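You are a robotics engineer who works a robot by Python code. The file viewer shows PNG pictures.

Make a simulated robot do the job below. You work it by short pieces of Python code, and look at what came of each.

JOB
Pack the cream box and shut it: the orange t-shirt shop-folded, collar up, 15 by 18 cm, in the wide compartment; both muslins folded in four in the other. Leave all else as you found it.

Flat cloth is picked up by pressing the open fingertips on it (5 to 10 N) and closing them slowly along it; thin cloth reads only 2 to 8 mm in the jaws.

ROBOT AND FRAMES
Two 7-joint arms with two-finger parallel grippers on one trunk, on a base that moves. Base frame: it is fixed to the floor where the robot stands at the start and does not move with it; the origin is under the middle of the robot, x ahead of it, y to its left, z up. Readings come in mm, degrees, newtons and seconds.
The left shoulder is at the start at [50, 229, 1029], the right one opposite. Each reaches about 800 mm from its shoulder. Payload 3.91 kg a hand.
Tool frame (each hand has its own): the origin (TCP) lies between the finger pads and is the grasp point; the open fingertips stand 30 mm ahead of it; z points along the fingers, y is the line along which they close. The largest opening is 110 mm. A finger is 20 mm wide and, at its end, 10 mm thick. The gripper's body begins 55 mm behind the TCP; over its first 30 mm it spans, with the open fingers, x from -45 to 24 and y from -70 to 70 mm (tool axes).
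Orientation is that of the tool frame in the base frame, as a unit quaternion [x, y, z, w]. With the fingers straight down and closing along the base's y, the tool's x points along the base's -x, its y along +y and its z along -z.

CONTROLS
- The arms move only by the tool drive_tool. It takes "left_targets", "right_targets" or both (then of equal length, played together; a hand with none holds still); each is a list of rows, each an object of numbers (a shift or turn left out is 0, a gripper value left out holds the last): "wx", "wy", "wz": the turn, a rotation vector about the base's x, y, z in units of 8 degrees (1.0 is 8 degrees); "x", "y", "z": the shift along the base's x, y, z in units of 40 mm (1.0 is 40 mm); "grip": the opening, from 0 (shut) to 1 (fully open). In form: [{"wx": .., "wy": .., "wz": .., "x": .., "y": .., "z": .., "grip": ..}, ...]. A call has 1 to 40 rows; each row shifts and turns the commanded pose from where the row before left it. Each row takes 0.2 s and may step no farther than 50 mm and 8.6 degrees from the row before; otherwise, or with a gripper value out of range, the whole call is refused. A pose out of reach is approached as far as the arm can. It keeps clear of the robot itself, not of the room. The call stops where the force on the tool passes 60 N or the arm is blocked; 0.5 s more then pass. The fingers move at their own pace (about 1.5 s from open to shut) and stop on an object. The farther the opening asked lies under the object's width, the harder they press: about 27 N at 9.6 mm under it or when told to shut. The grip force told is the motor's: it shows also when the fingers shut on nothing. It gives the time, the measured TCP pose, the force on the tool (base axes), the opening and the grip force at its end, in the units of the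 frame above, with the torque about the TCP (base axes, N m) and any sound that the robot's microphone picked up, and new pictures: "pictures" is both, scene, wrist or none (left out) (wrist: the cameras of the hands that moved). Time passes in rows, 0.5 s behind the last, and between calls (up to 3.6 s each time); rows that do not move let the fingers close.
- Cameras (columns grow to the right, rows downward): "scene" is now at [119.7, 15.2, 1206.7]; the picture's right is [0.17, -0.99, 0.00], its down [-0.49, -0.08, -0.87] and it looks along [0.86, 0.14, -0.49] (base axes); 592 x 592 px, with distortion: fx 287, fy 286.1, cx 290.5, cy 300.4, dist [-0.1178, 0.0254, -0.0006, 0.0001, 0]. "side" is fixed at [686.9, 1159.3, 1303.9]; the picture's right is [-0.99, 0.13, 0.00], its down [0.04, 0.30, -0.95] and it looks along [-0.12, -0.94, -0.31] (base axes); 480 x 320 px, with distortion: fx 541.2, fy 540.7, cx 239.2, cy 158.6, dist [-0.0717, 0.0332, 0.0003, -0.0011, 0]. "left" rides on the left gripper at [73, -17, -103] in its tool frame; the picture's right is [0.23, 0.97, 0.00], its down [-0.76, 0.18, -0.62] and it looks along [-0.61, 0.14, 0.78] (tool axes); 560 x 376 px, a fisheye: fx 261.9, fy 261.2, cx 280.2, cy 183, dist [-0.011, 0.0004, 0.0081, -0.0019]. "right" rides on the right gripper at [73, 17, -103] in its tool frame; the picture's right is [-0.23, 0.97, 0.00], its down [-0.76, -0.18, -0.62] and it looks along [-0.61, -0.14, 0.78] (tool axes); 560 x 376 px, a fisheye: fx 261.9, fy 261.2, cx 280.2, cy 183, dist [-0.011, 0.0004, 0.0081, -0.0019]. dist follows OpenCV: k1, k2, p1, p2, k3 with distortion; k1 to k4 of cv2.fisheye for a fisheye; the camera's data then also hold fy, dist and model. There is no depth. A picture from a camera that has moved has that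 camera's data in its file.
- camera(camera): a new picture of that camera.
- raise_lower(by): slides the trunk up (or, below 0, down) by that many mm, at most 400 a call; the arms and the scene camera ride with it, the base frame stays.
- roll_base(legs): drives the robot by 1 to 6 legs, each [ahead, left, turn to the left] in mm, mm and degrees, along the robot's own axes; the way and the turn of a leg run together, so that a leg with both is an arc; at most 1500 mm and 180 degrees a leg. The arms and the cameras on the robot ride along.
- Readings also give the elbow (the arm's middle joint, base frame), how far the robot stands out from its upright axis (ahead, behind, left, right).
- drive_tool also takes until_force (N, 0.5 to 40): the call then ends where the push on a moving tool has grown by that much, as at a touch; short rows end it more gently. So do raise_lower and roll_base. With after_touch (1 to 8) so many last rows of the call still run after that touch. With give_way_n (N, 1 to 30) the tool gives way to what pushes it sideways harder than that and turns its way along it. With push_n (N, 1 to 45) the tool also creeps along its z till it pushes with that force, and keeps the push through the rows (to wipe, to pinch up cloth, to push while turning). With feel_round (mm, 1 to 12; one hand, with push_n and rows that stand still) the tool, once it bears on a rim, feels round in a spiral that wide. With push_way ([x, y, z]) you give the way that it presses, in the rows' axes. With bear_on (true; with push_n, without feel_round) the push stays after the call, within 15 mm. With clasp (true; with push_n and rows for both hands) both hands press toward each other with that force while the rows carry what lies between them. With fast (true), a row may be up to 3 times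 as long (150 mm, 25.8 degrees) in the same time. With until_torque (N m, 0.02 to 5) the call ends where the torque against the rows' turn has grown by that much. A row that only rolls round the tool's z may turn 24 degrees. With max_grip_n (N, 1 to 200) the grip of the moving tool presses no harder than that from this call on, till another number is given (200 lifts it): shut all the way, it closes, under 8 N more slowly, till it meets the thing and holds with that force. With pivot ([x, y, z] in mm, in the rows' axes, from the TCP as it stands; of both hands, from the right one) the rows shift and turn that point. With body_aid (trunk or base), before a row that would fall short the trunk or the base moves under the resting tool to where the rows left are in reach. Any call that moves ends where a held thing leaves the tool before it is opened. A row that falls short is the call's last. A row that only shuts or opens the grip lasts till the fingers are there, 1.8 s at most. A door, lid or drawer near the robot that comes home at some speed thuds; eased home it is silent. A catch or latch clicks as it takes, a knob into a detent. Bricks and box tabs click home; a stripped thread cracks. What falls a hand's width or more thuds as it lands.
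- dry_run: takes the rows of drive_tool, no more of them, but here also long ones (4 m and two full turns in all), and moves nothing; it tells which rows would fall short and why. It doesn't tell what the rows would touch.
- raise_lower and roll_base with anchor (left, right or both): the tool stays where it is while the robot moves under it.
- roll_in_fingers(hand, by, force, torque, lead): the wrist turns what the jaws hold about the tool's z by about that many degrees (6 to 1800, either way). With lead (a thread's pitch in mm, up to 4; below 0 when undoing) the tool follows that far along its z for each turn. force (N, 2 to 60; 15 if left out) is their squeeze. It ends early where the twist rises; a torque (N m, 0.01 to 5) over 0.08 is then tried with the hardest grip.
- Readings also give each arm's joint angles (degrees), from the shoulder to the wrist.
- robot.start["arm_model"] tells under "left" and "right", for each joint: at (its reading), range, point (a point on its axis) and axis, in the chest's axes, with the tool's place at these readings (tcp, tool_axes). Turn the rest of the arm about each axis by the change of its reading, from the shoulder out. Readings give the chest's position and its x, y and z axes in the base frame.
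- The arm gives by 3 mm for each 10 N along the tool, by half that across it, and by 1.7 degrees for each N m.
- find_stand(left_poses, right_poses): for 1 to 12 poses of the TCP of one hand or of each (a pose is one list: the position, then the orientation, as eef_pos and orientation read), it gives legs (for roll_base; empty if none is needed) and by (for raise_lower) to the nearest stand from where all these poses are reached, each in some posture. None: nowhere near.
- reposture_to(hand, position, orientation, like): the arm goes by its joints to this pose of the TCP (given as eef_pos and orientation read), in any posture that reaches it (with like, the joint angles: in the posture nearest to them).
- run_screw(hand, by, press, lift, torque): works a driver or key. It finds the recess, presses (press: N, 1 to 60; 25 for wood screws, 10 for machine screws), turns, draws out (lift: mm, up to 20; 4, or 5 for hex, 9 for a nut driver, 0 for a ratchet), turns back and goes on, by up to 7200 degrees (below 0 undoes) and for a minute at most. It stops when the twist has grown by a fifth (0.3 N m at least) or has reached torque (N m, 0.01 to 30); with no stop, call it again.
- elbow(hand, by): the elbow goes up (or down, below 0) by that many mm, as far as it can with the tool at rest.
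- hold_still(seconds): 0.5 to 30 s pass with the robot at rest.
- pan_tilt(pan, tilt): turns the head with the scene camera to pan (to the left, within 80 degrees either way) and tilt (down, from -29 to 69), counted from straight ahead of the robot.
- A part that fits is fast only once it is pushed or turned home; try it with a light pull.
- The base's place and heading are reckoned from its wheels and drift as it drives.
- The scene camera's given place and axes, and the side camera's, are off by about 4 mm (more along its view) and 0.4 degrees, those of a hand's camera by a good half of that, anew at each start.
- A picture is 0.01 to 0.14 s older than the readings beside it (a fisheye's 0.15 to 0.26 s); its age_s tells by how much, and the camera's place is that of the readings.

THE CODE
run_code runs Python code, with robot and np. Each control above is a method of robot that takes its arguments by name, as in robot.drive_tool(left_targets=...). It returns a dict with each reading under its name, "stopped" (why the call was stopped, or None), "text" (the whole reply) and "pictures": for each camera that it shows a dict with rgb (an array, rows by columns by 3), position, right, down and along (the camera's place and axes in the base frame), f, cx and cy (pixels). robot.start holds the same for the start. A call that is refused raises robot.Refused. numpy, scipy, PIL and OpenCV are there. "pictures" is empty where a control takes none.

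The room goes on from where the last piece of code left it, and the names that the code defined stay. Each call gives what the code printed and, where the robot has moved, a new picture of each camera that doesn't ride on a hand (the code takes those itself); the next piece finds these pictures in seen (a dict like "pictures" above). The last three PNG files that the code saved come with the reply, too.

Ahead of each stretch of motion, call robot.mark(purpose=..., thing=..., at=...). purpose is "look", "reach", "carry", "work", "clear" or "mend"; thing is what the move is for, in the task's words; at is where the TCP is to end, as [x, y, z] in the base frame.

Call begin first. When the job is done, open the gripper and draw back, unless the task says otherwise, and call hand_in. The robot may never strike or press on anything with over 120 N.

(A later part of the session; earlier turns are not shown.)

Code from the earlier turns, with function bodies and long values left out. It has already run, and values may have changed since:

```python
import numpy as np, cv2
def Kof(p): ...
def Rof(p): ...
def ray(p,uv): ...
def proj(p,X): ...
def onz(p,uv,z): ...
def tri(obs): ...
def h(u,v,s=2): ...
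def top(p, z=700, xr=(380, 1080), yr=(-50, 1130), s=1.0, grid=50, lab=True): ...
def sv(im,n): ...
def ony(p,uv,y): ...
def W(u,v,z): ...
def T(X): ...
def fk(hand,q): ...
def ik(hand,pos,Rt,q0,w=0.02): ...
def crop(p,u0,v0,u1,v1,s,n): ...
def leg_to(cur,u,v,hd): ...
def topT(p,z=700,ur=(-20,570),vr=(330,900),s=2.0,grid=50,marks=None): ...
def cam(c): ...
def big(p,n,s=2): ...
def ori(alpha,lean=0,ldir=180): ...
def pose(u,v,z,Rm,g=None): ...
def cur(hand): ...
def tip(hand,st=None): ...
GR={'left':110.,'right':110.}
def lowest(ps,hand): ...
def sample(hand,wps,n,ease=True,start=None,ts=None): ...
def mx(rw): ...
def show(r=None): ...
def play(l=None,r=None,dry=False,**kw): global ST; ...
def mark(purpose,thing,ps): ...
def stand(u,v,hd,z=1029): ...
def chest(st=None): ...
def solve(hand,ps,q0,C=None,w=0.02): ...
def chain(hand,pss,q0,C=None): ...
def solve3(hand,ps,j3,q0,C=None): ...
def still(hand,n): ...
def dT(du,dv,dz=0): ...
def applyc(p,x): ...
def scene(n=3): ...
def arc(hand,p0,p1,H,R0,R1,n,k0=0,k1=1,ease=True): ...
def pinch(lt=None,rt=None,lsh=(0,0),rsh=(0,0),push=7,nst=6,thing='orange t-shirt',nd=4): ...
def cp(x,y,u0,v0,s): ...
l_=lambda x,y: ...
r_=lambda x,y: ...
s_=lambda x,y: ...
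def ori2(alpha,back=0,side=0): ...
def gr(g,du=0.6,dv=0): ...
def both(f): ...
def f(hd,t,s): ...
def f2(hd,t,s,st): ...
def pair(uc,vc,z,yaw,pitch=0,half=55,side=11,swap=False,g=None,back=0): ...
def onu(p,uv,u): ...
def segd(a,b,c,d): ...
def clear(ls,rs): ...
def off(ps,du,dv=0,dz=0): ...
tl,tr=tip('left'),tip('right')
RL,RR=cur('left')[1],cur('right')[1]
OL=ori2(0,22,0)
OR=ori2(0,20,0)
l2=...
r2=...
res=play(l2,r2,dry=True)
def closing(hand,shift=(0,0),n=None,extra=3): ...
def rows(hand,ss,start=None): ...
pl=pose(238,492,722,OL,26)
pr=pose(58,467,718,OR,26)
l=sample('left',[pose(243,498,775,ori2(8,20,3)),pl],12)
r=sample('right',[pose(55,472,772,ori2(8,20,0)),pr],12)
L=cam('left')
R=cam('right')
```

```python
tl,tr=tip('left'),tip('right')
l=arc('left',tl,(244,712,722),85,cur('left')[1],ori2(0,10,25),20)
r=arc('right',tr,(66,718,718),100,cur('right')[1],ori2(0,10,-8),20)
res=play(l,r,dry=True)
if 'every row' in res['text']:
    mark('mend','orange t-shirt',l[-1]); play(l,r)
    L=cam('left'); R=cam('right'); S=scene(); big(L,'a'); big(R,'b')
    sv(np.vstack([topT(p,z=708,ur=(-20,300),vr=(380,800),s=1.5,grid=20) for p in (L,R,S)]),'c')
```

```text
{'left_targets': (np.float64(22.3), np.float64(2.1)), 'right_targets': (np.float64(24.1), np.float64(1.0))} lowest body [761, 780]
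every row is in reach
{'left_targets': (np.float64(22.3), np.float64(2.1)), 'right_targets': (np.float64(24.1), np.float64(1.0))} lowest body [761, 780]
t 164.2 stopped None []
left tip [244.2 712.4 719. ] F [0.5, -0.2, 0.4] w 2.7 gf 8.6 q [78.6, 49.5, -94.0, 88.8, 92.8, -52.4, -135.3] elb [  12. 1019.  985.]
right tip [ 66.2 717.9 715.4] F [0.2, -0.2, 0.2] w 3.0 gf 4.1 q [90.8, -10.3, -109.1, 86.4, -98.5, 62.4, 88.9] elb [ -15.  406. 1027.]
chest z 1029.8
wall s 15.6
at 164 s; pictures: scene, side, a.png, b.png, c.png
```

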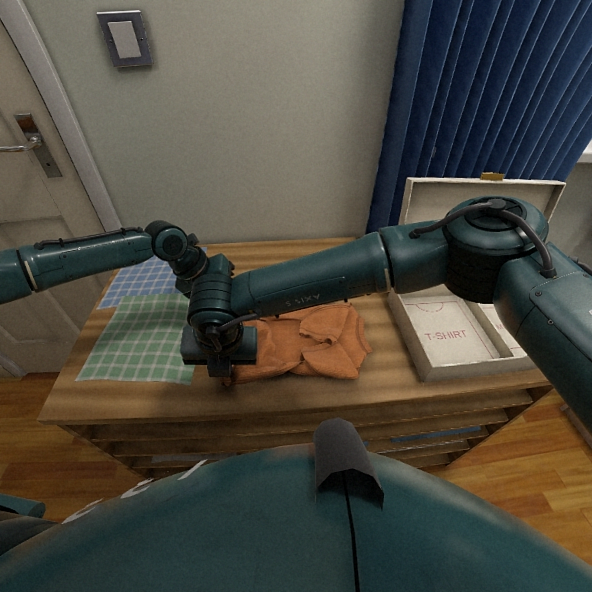

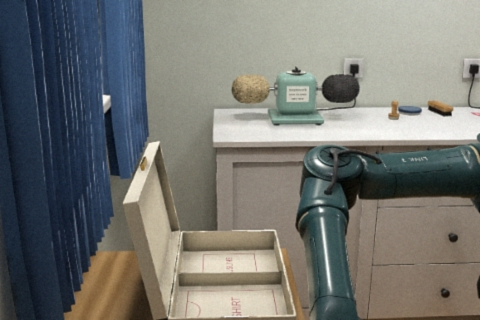

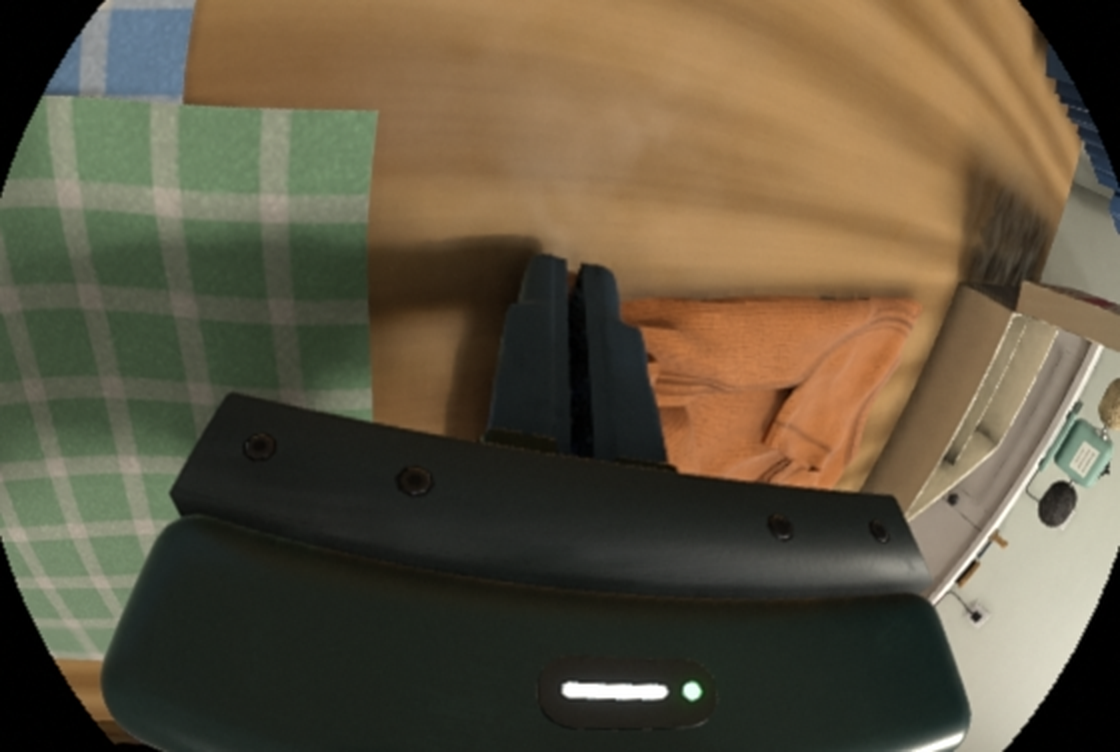

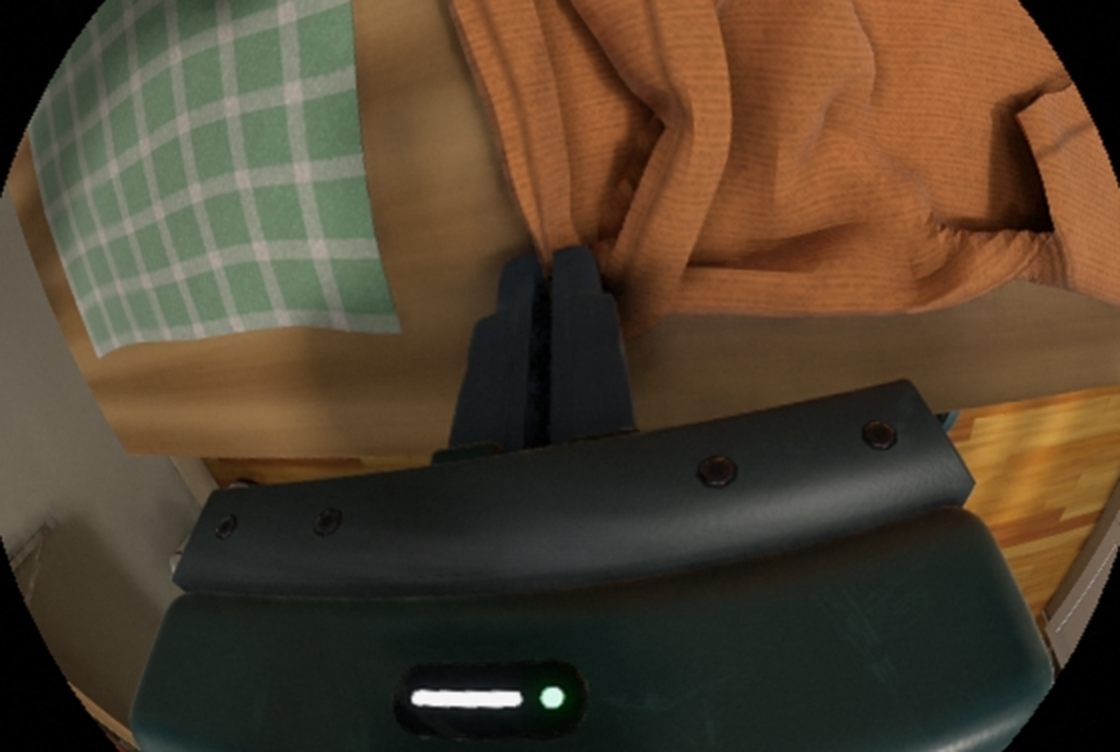

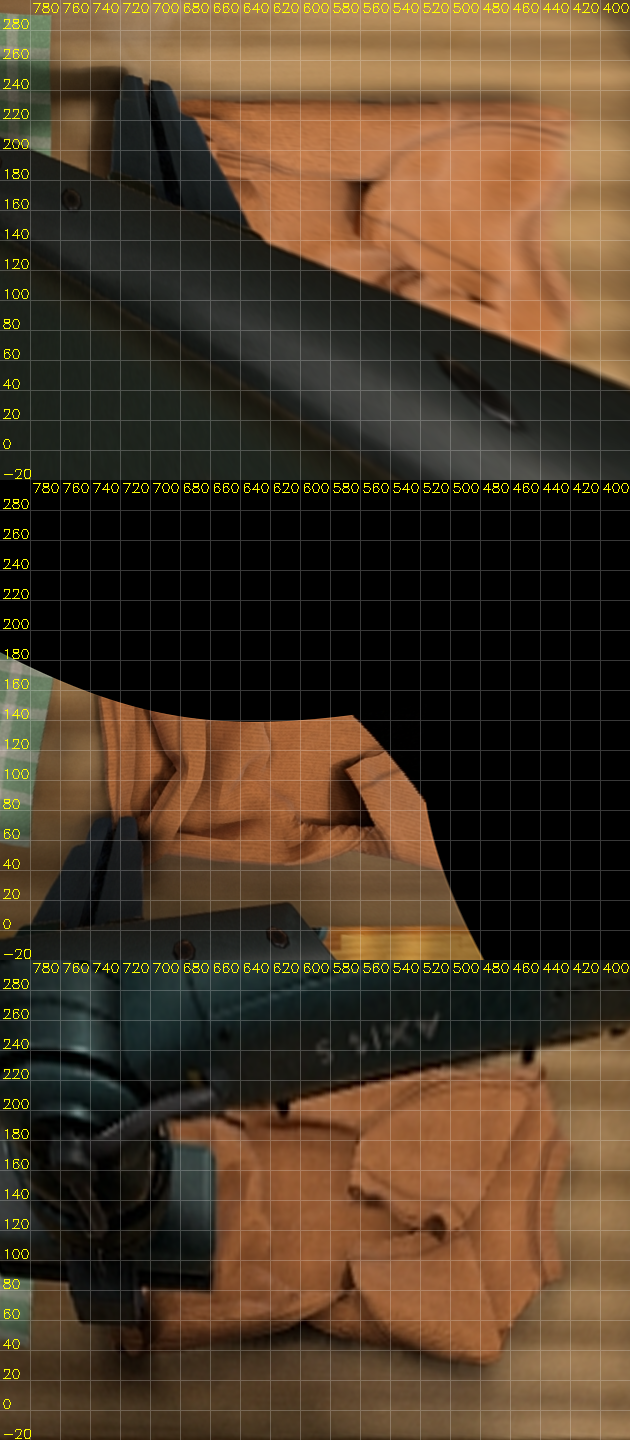

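```python
tl,tr=tip('left'),tip('right'); RL,RR=cur('left')[1],cur('right')[1]
l=sample('left',[pose(tl[0],tl[1]+8,tl[2]-2,RL,14),pose(tl[0],tl[1]+14,tl[2]-3,RL,22),pose(tl[0]-4,tl[1]+48,tl[2]-2,RL,22),pose(tl[0]-8,tl[1]+52,tl[2]+25,RL,26),pose(215,690,835,ori2(20,5,20),30)],18,ease=False,ts=[.1,.2,.48,.62,1])
r=sample('right',[pose(tr[0],tr[1]+8,tr[2]-2,RR,14),pose(tr[0],tr[1]+14,tr[2]-3,RR,22),pose(tr[0]+2,tr[1]+45,tr[2]-3,ori2(0,10,-15),22),pose(tr[0],tr[1]+42,tr[2]+25,ori2(0,10,-15),26),pose(40,600,850,ori2(30,12,-12),30)],18,ease=False,ts=[.1,.2,.48,.62,1])
res=play(l,r,dry=True)
if 'every row' in res['text']:
    mark('clear','orange t-shirt',l[-1]); play(l,r)
    L=cam('left'); R=cam('right'); S=scene(); big(L,'a'); big(R,'b')
    sv(np.vstack([topT(p,z=707,ur=(0,280),vr=(380,800),s=2,grid=20) for p in (L,S)]),'c')
```

```text
{'left_targets': (np.float64(24.9), np.float64(3.3)), 'right_targets': (np.float64(42.5), np.float64(4.5))} lowest body [756, 769]
every row is in reach
{'left_targets': (np.float64(24.9), np.float64(3.3)), 'right_targets': (np.float64(42.5), np.float64(4.5))} lowest body [756, 769]
t 168.5 stopped None []
left tip [214.6 689.5 835.8] F [0.4, -0.1, 0.5] w 28.6 gf 0.0 q [92.0, 47.4, -90.5, 94.6, 98.6, -71.5, -104.1] elb [  22. 1009. 1037.]
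right tip [ 39.  600.  850.8] F [-0.2, -0.4, 0.4] w 31.2 gf 0.1 q [105.3, 18.0, -98.4, 115.3, -89.4, 67.6, 56.1] elb [ -53.  260. 1106.]
chest z 1029.0
wall s 8.7
at 168 s; pictures: scene, side, a.png, b.png, c.png
```

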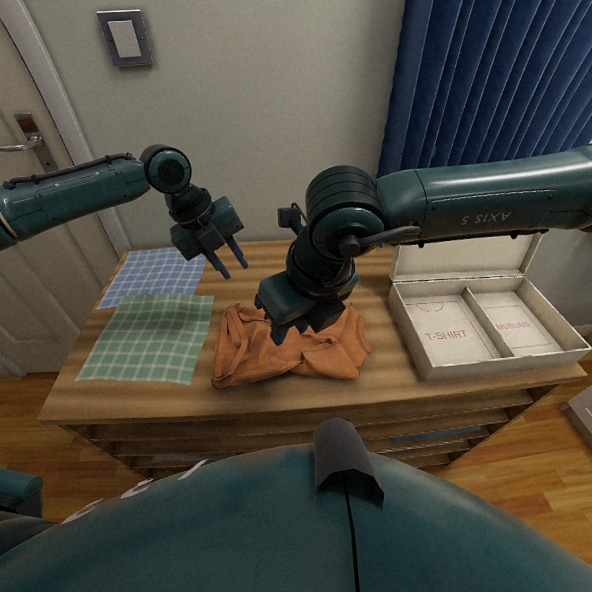

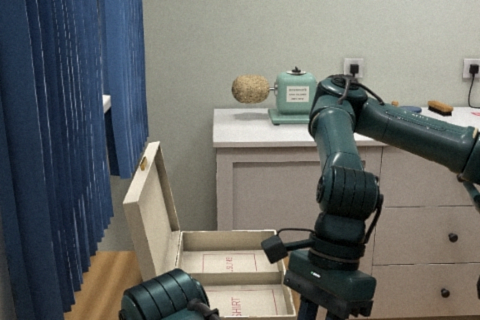

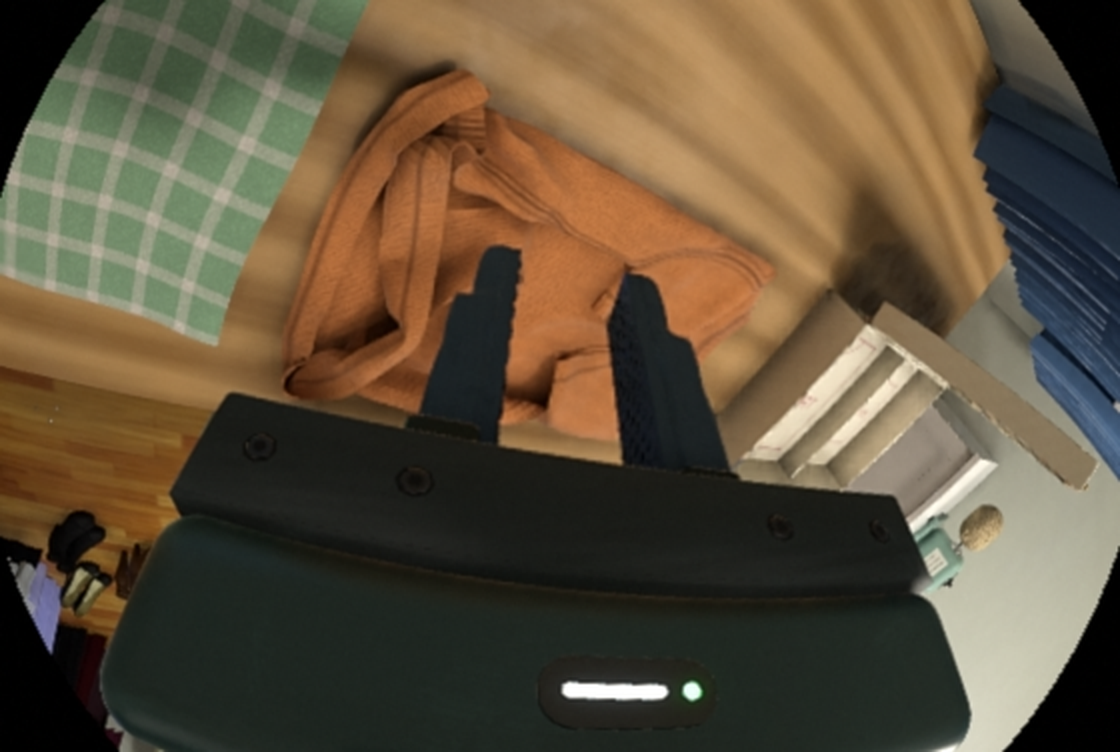

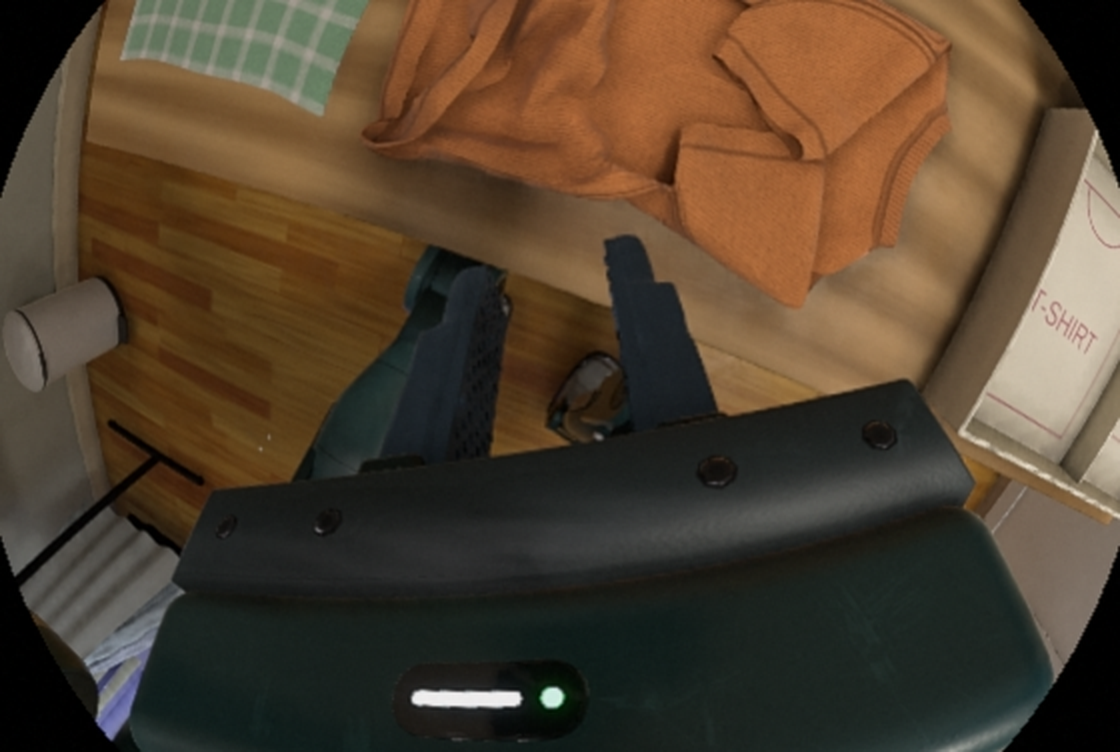

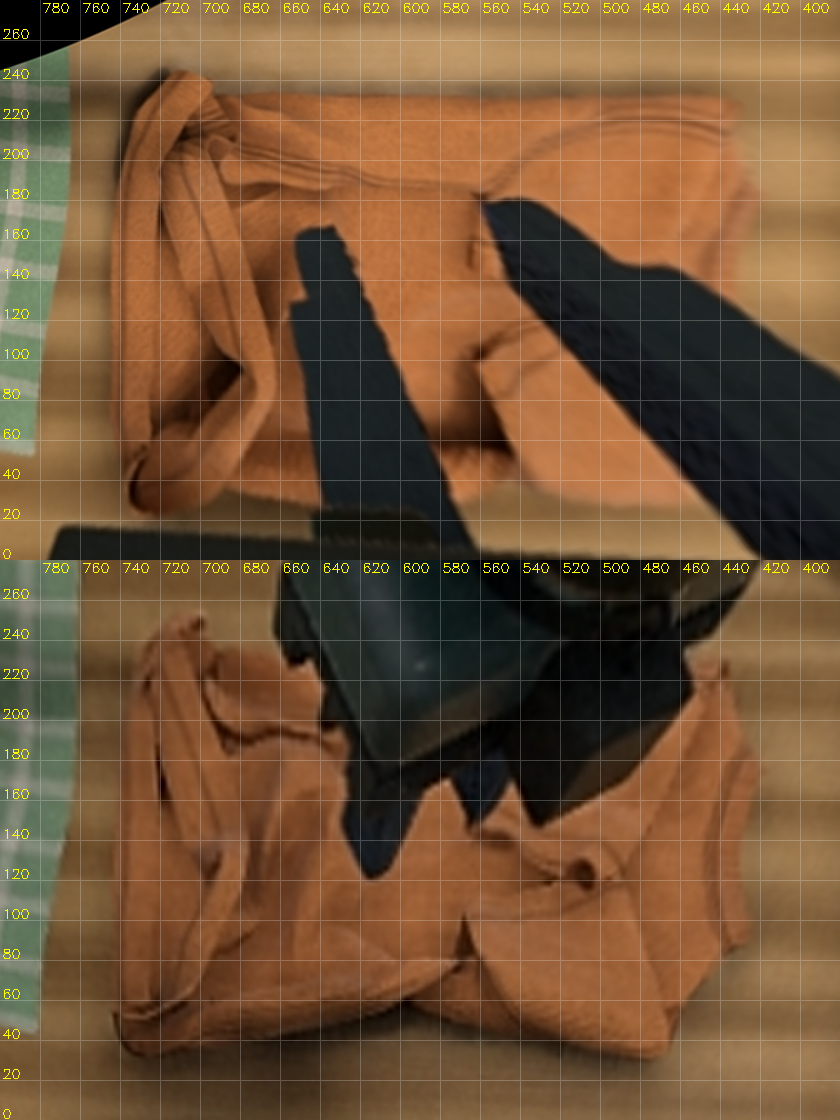

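```python
L6,R6,S6=L,R,scene(6); S=S6
crop(L,130,25,290,215,6,'a'); crop(S,200,290,300,400,10,'b'); crop(R,170,0,340,110,7,'c')
```

```text
at 168 s; pictures: a.png, b.png, c.png
```

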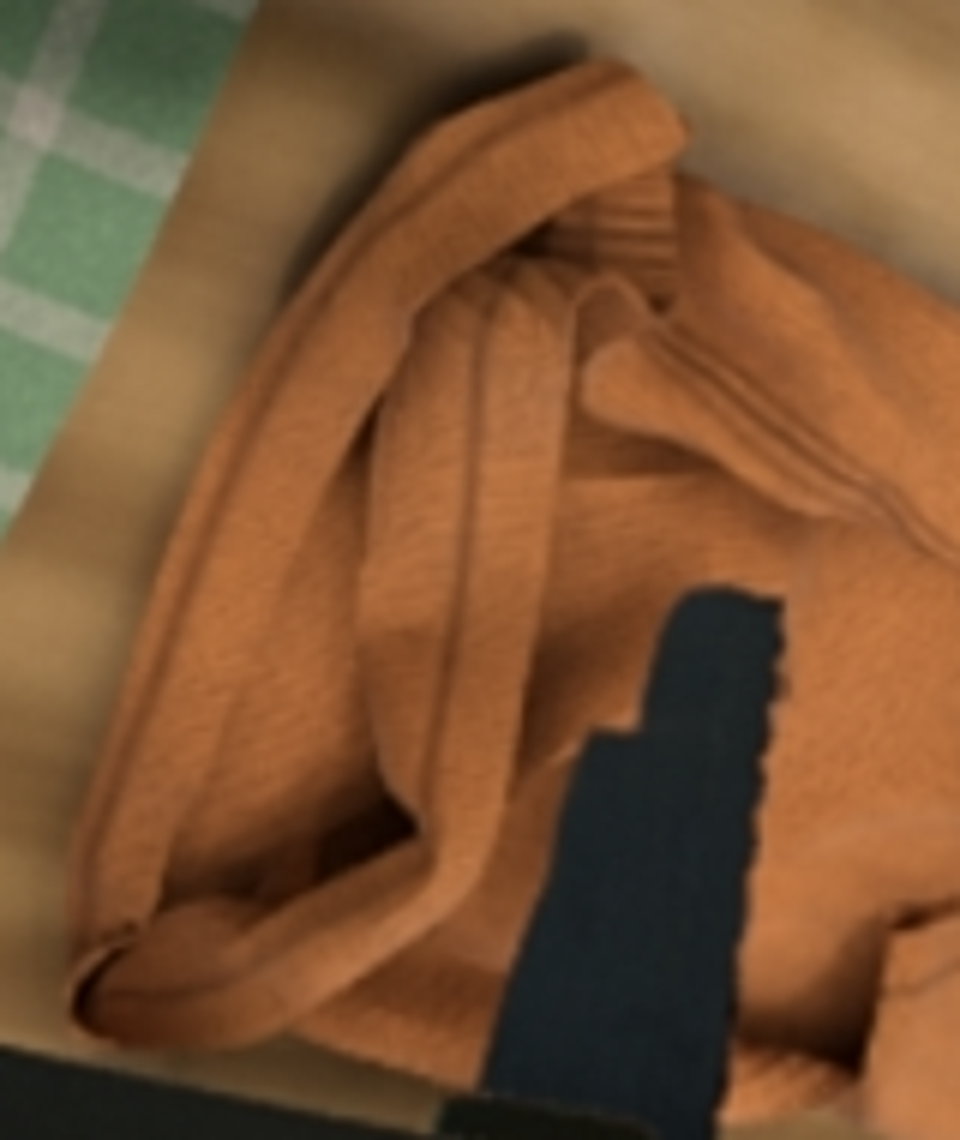

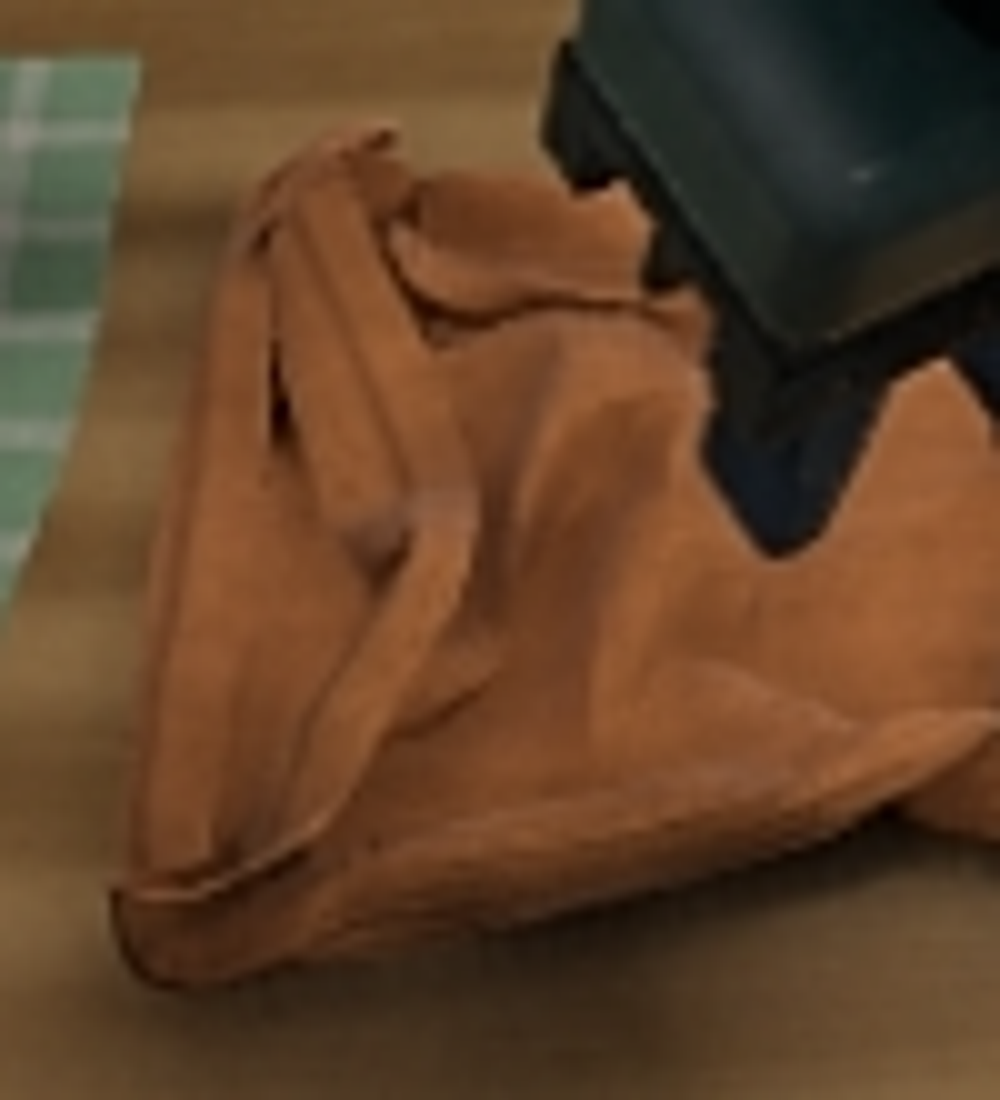

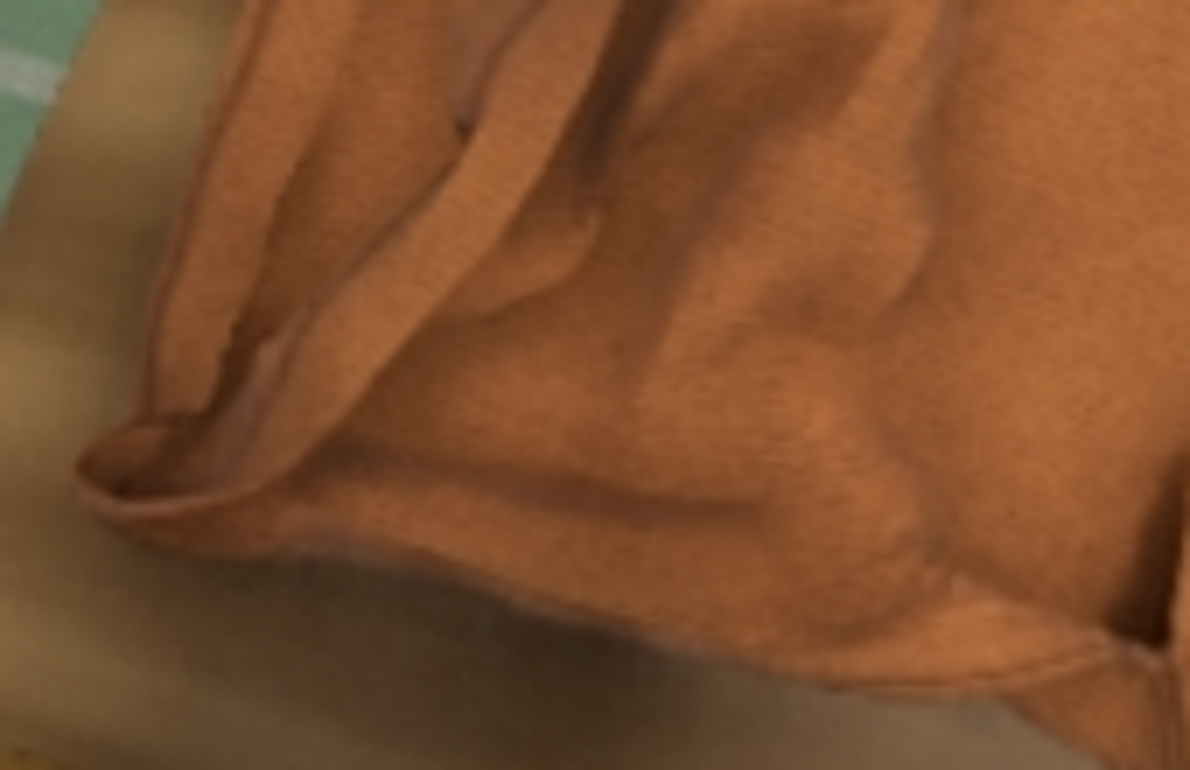

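```python
l_=lambda x,y:(L,cp(x,y,130,25,6)); r_=lambda x,y:(R,cp(x,y,170,0,7)); s_=lambda x,y:(S,cp(x,y,200,290,10))
for n,o in (('far band tip',[l_(690,130),s_(395,130)]),('far seam end',[l_(672,240),s_(412,172)]),('back hem far end',[l_(580,295),s_(350,175)]),('kink edge',[l_(490,860),s_(470,500)]),('kink in',[l_(420,830),s_(385,560),r_(465,128)]),('near loop end',[l_(135,922),s_(215,872),r_(195,415)]),('near loop out',[l_(72,1000),s_(110,890),r_(80,465)]),('front band near',[l_(160,900),s_(213,850),r_(212,400)])):
    X,e=tri(o); print(n,T(X).round(),e)
sv(np.vstack([topT(p,z=707,ur=(0,280),vr=(380,800),s=2.4,grid=20) for p in (R,)]),'a')
crop(S,285,295,385,395,10,'b'); crop(R,320,0,490,165,6,'c')
```

```text
far band tip [241. 697. 717.] [[0.8, 0.1], [-0.3, 0.2]]
far seam end [224. 691. 720.] [[0.5, 0.0], [-0.2, 0.1]]
back hem far end [213. 703. 731.] [[0.9, 0.1], [-0.4, 0.2]]
kink edge [115. 674. 738.] [[1.3, 0.0], [-0.6, 0.3]]
kink in [113. 690. 731.] [[-2.3, -1.0], [0.2, -1.8], [1.2, 3.0]]
near loop end [ 59. 728. 707.] [[-0.1, -0.4], [-1.9, -1.3], [2.7, 2.5]]
near loop out [ 47. 740. 722.] [[-1.8, -0.3], [-0.2, -1.4], [1.9, 2.0]]
front band near [ 63. 726. 707.] [[-2.0, 0.3], [-0.6, -1.1], [2.8, 1.3]]
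at 168 s; pictures: a.png, b.png, c.png
```

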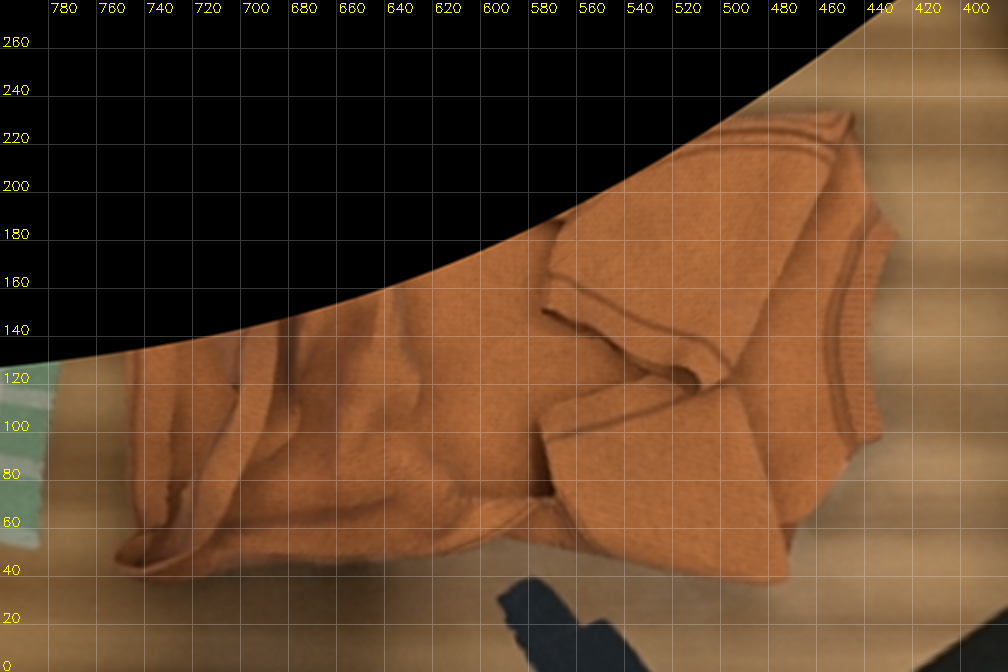

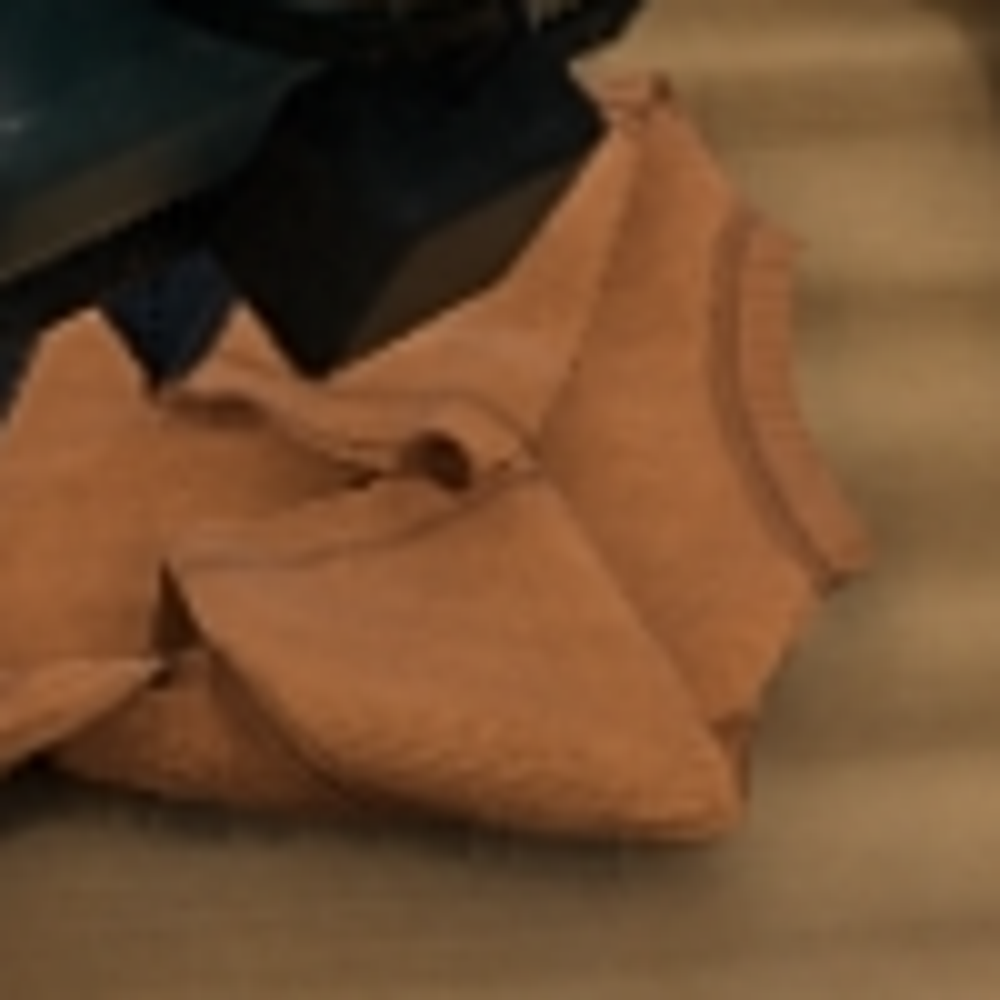

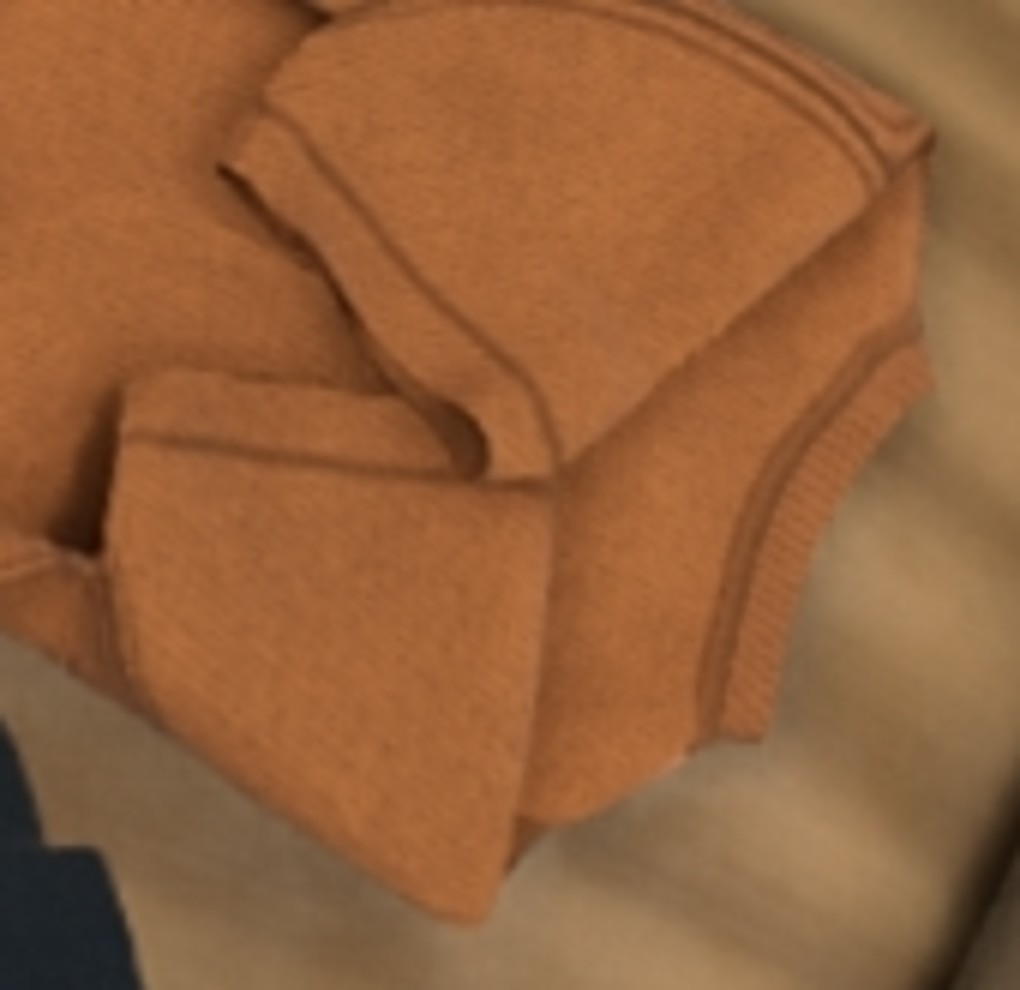

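```python
def closing(hand,shift=(0,0),n=None,extra=4):
    c=cur(hand); g0=GR[hand]; n=n or max(2,int(g0//4.2))
    ss=[(c[0]+dT(*shift)*(i+1)/n,c[1],g0*(1-(i+1)/n)) for i in range(n)]
    return ss+[ss[-1]]*extra
OR=ori2(0,8,0); OL=ori2(90,3,28)
pr=pose(98,532,720,OR,26); bl=pose(163,640,745,OL,88)
l=sample('left',[pose(175,655,790,ori2(70,4,26),70),bl],14); r=sample('right',[pose(90,540,775,ori2(8,9,-3)),pr],14)
res=play(l,r,dry=True)
if 'every row' in res['text']:
    mark('mend','orange t-shirt',pr); play(l,r)
    play(None,still('right',7)+closing('right',(10,0),6),push_n=6,push_way=[0,0,-1])
    L=cam('left'); R=cam('right'); big(L,'a'); big(R,'b')
```

```text
{'left_targets': (np.float64(13.0), np.float64(8.1)), 'right_targets': (np.float64(17.6), np.float64(4.0))} lowest body [802, 798]
every row is in reach
{'left_targets': (np.float64(13.0), np.float64(8.1)), 'right_targets': (np.float64(17.6), np.float64(4.0))} lowest body [802, 798]
t 171.8 stopped None []
left tip [163.1 640.2 744. ] F [0.7, 0.0, 0.4] w 89.1 gf 0.1 q [82.5, 46.8, -96.9, 102.5, 91.7, -52.5, -27.2] elb [  22. 1006.  998.]
right tip [ 98.6 532.4 719.7] F [-0.1, 0.2, 0.2] w 26.2 gf 0.1 q [94.3, 14.9, -111.8, 98.4, -96.7, 66.6, 74.7] elb [ -38.  273. 1045.]
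chest z 1029.9
wall s 3.0
{'right_targets': (np.float64(1.7), np.float64(0.0))} lowest body [798]
t 175.4 stopped None []
left tip [162.5 640.4 744.6] F [0.5, 0.1, 0.4] w 89.1 gf 0.1 q [82.5, 46.9, -96.9, 102.6, 91.7, -52.6, -27.2] elb [  21. 1008.  998.]
right tip [108.9 532.4 702.6] F [-1.9, 0.8, 6.5] w 3.0 gf 26.6 q [92.1, 13.7, -112.6, 95.0, -98.0, 65.4, 73.2] elb [ -35.  279. 1033.]
chest z 1029.9
wall s 13.3
at 175 s; pictures: scene, side, a.png, b.png
```

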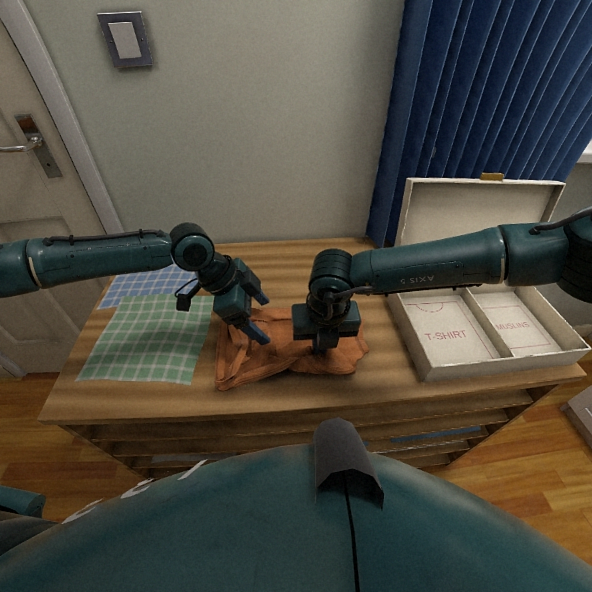

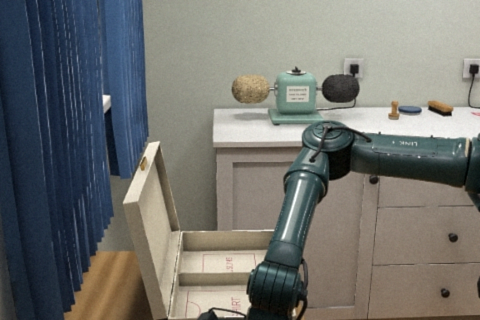

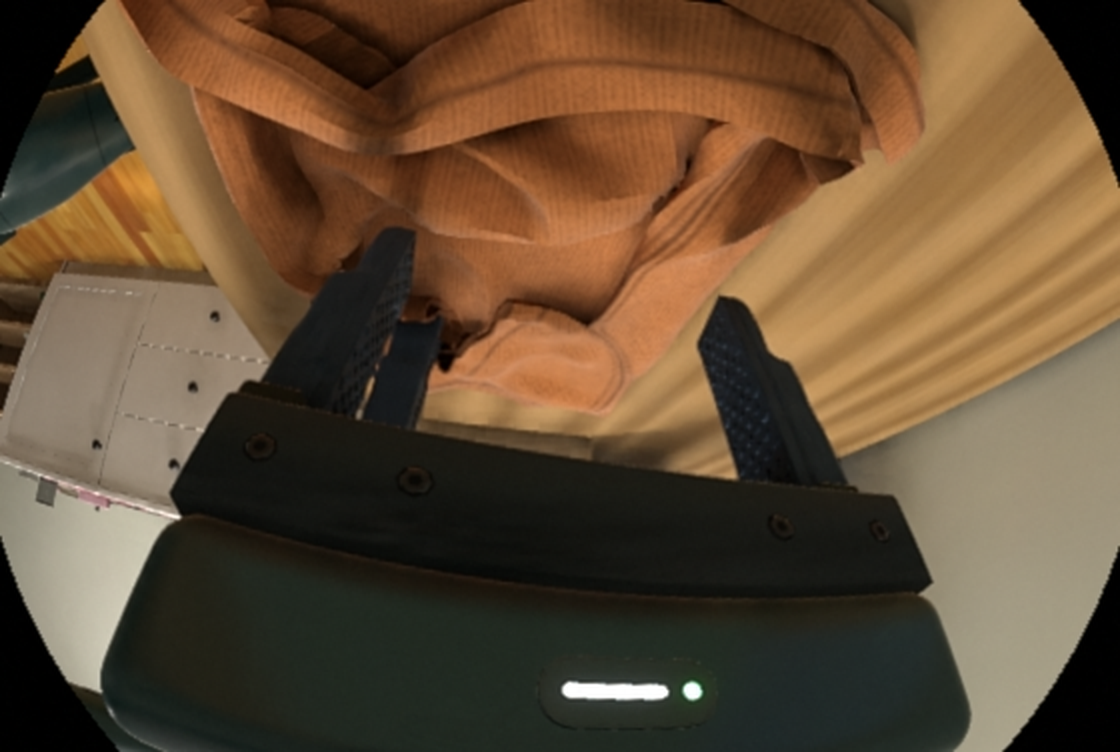

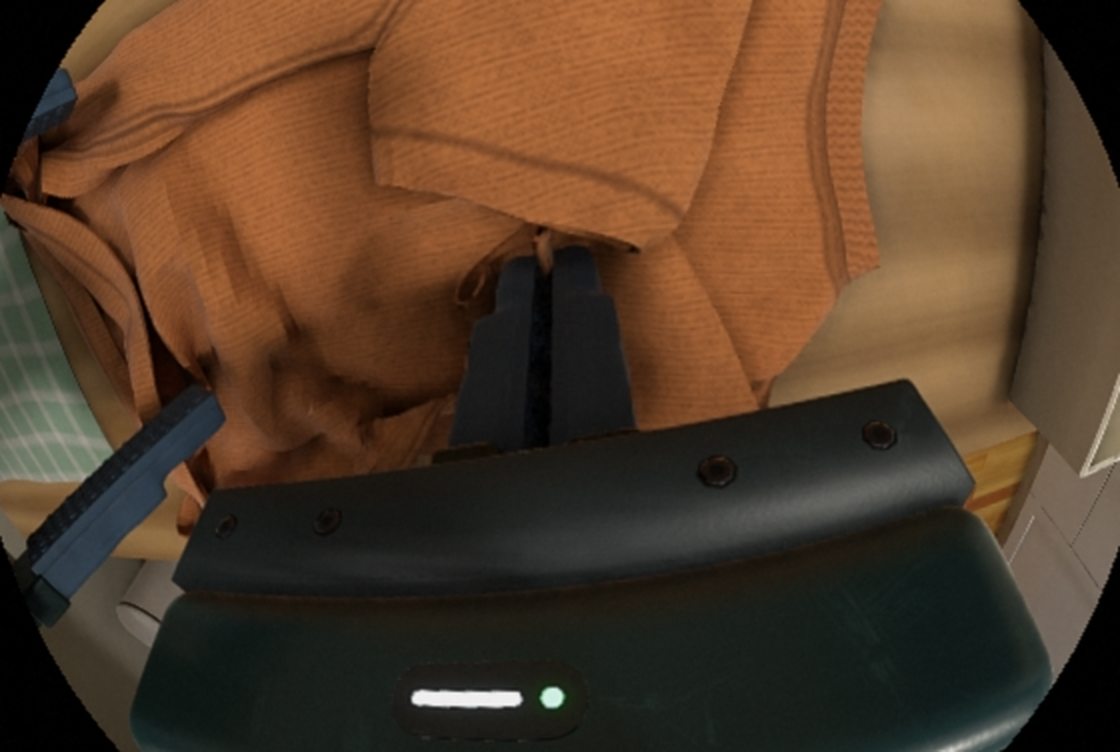

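```python
l=sample('left',[pose(163,636,716,OL),pose(165,690,714,OL),pose(167,770,714,OL),pose(167,795,722,OL),pose(140,770,800,ori2(90,3,18),60)],22,ease=False,ts=[.12,.36,.7,.8,1])
mark('mend','orange t-shirt',l[-1]); play(l)
L=cam('left'); S=scene(); big(L,'a'); sv(np.vstack([topT(p,z=707,ur=(0,280),vr=(380,840),s=2,grid=20) for p in (L,S)]),'c')
```

```text
{'left_targets': (np.float64(31.8), np.float64(2.3))} lowest body [771]
t 180.2 stopped None []
left tip [139.9 770.8 800.3] F [0.5, 0.1, 0.6] w 59.8 gf 0.1 q [90.3, 65.9, -94.1, 113.3, 96.1, -69.6, -33.6] elb [ -44. 1083. 1028.]
right tip [109.  532.4 702.6] F [-1.8, 0.3, 6.5] w 3.0 gf 27.1 q [92.2, 13.7, -112.5, 95.1, -98.0, 65.4, 73.2] elb [ -36.  278. 1033.]
chest z 1029.2
wall s 24.5
at 180 s; pictures: scene, side, a.png, c.png
```

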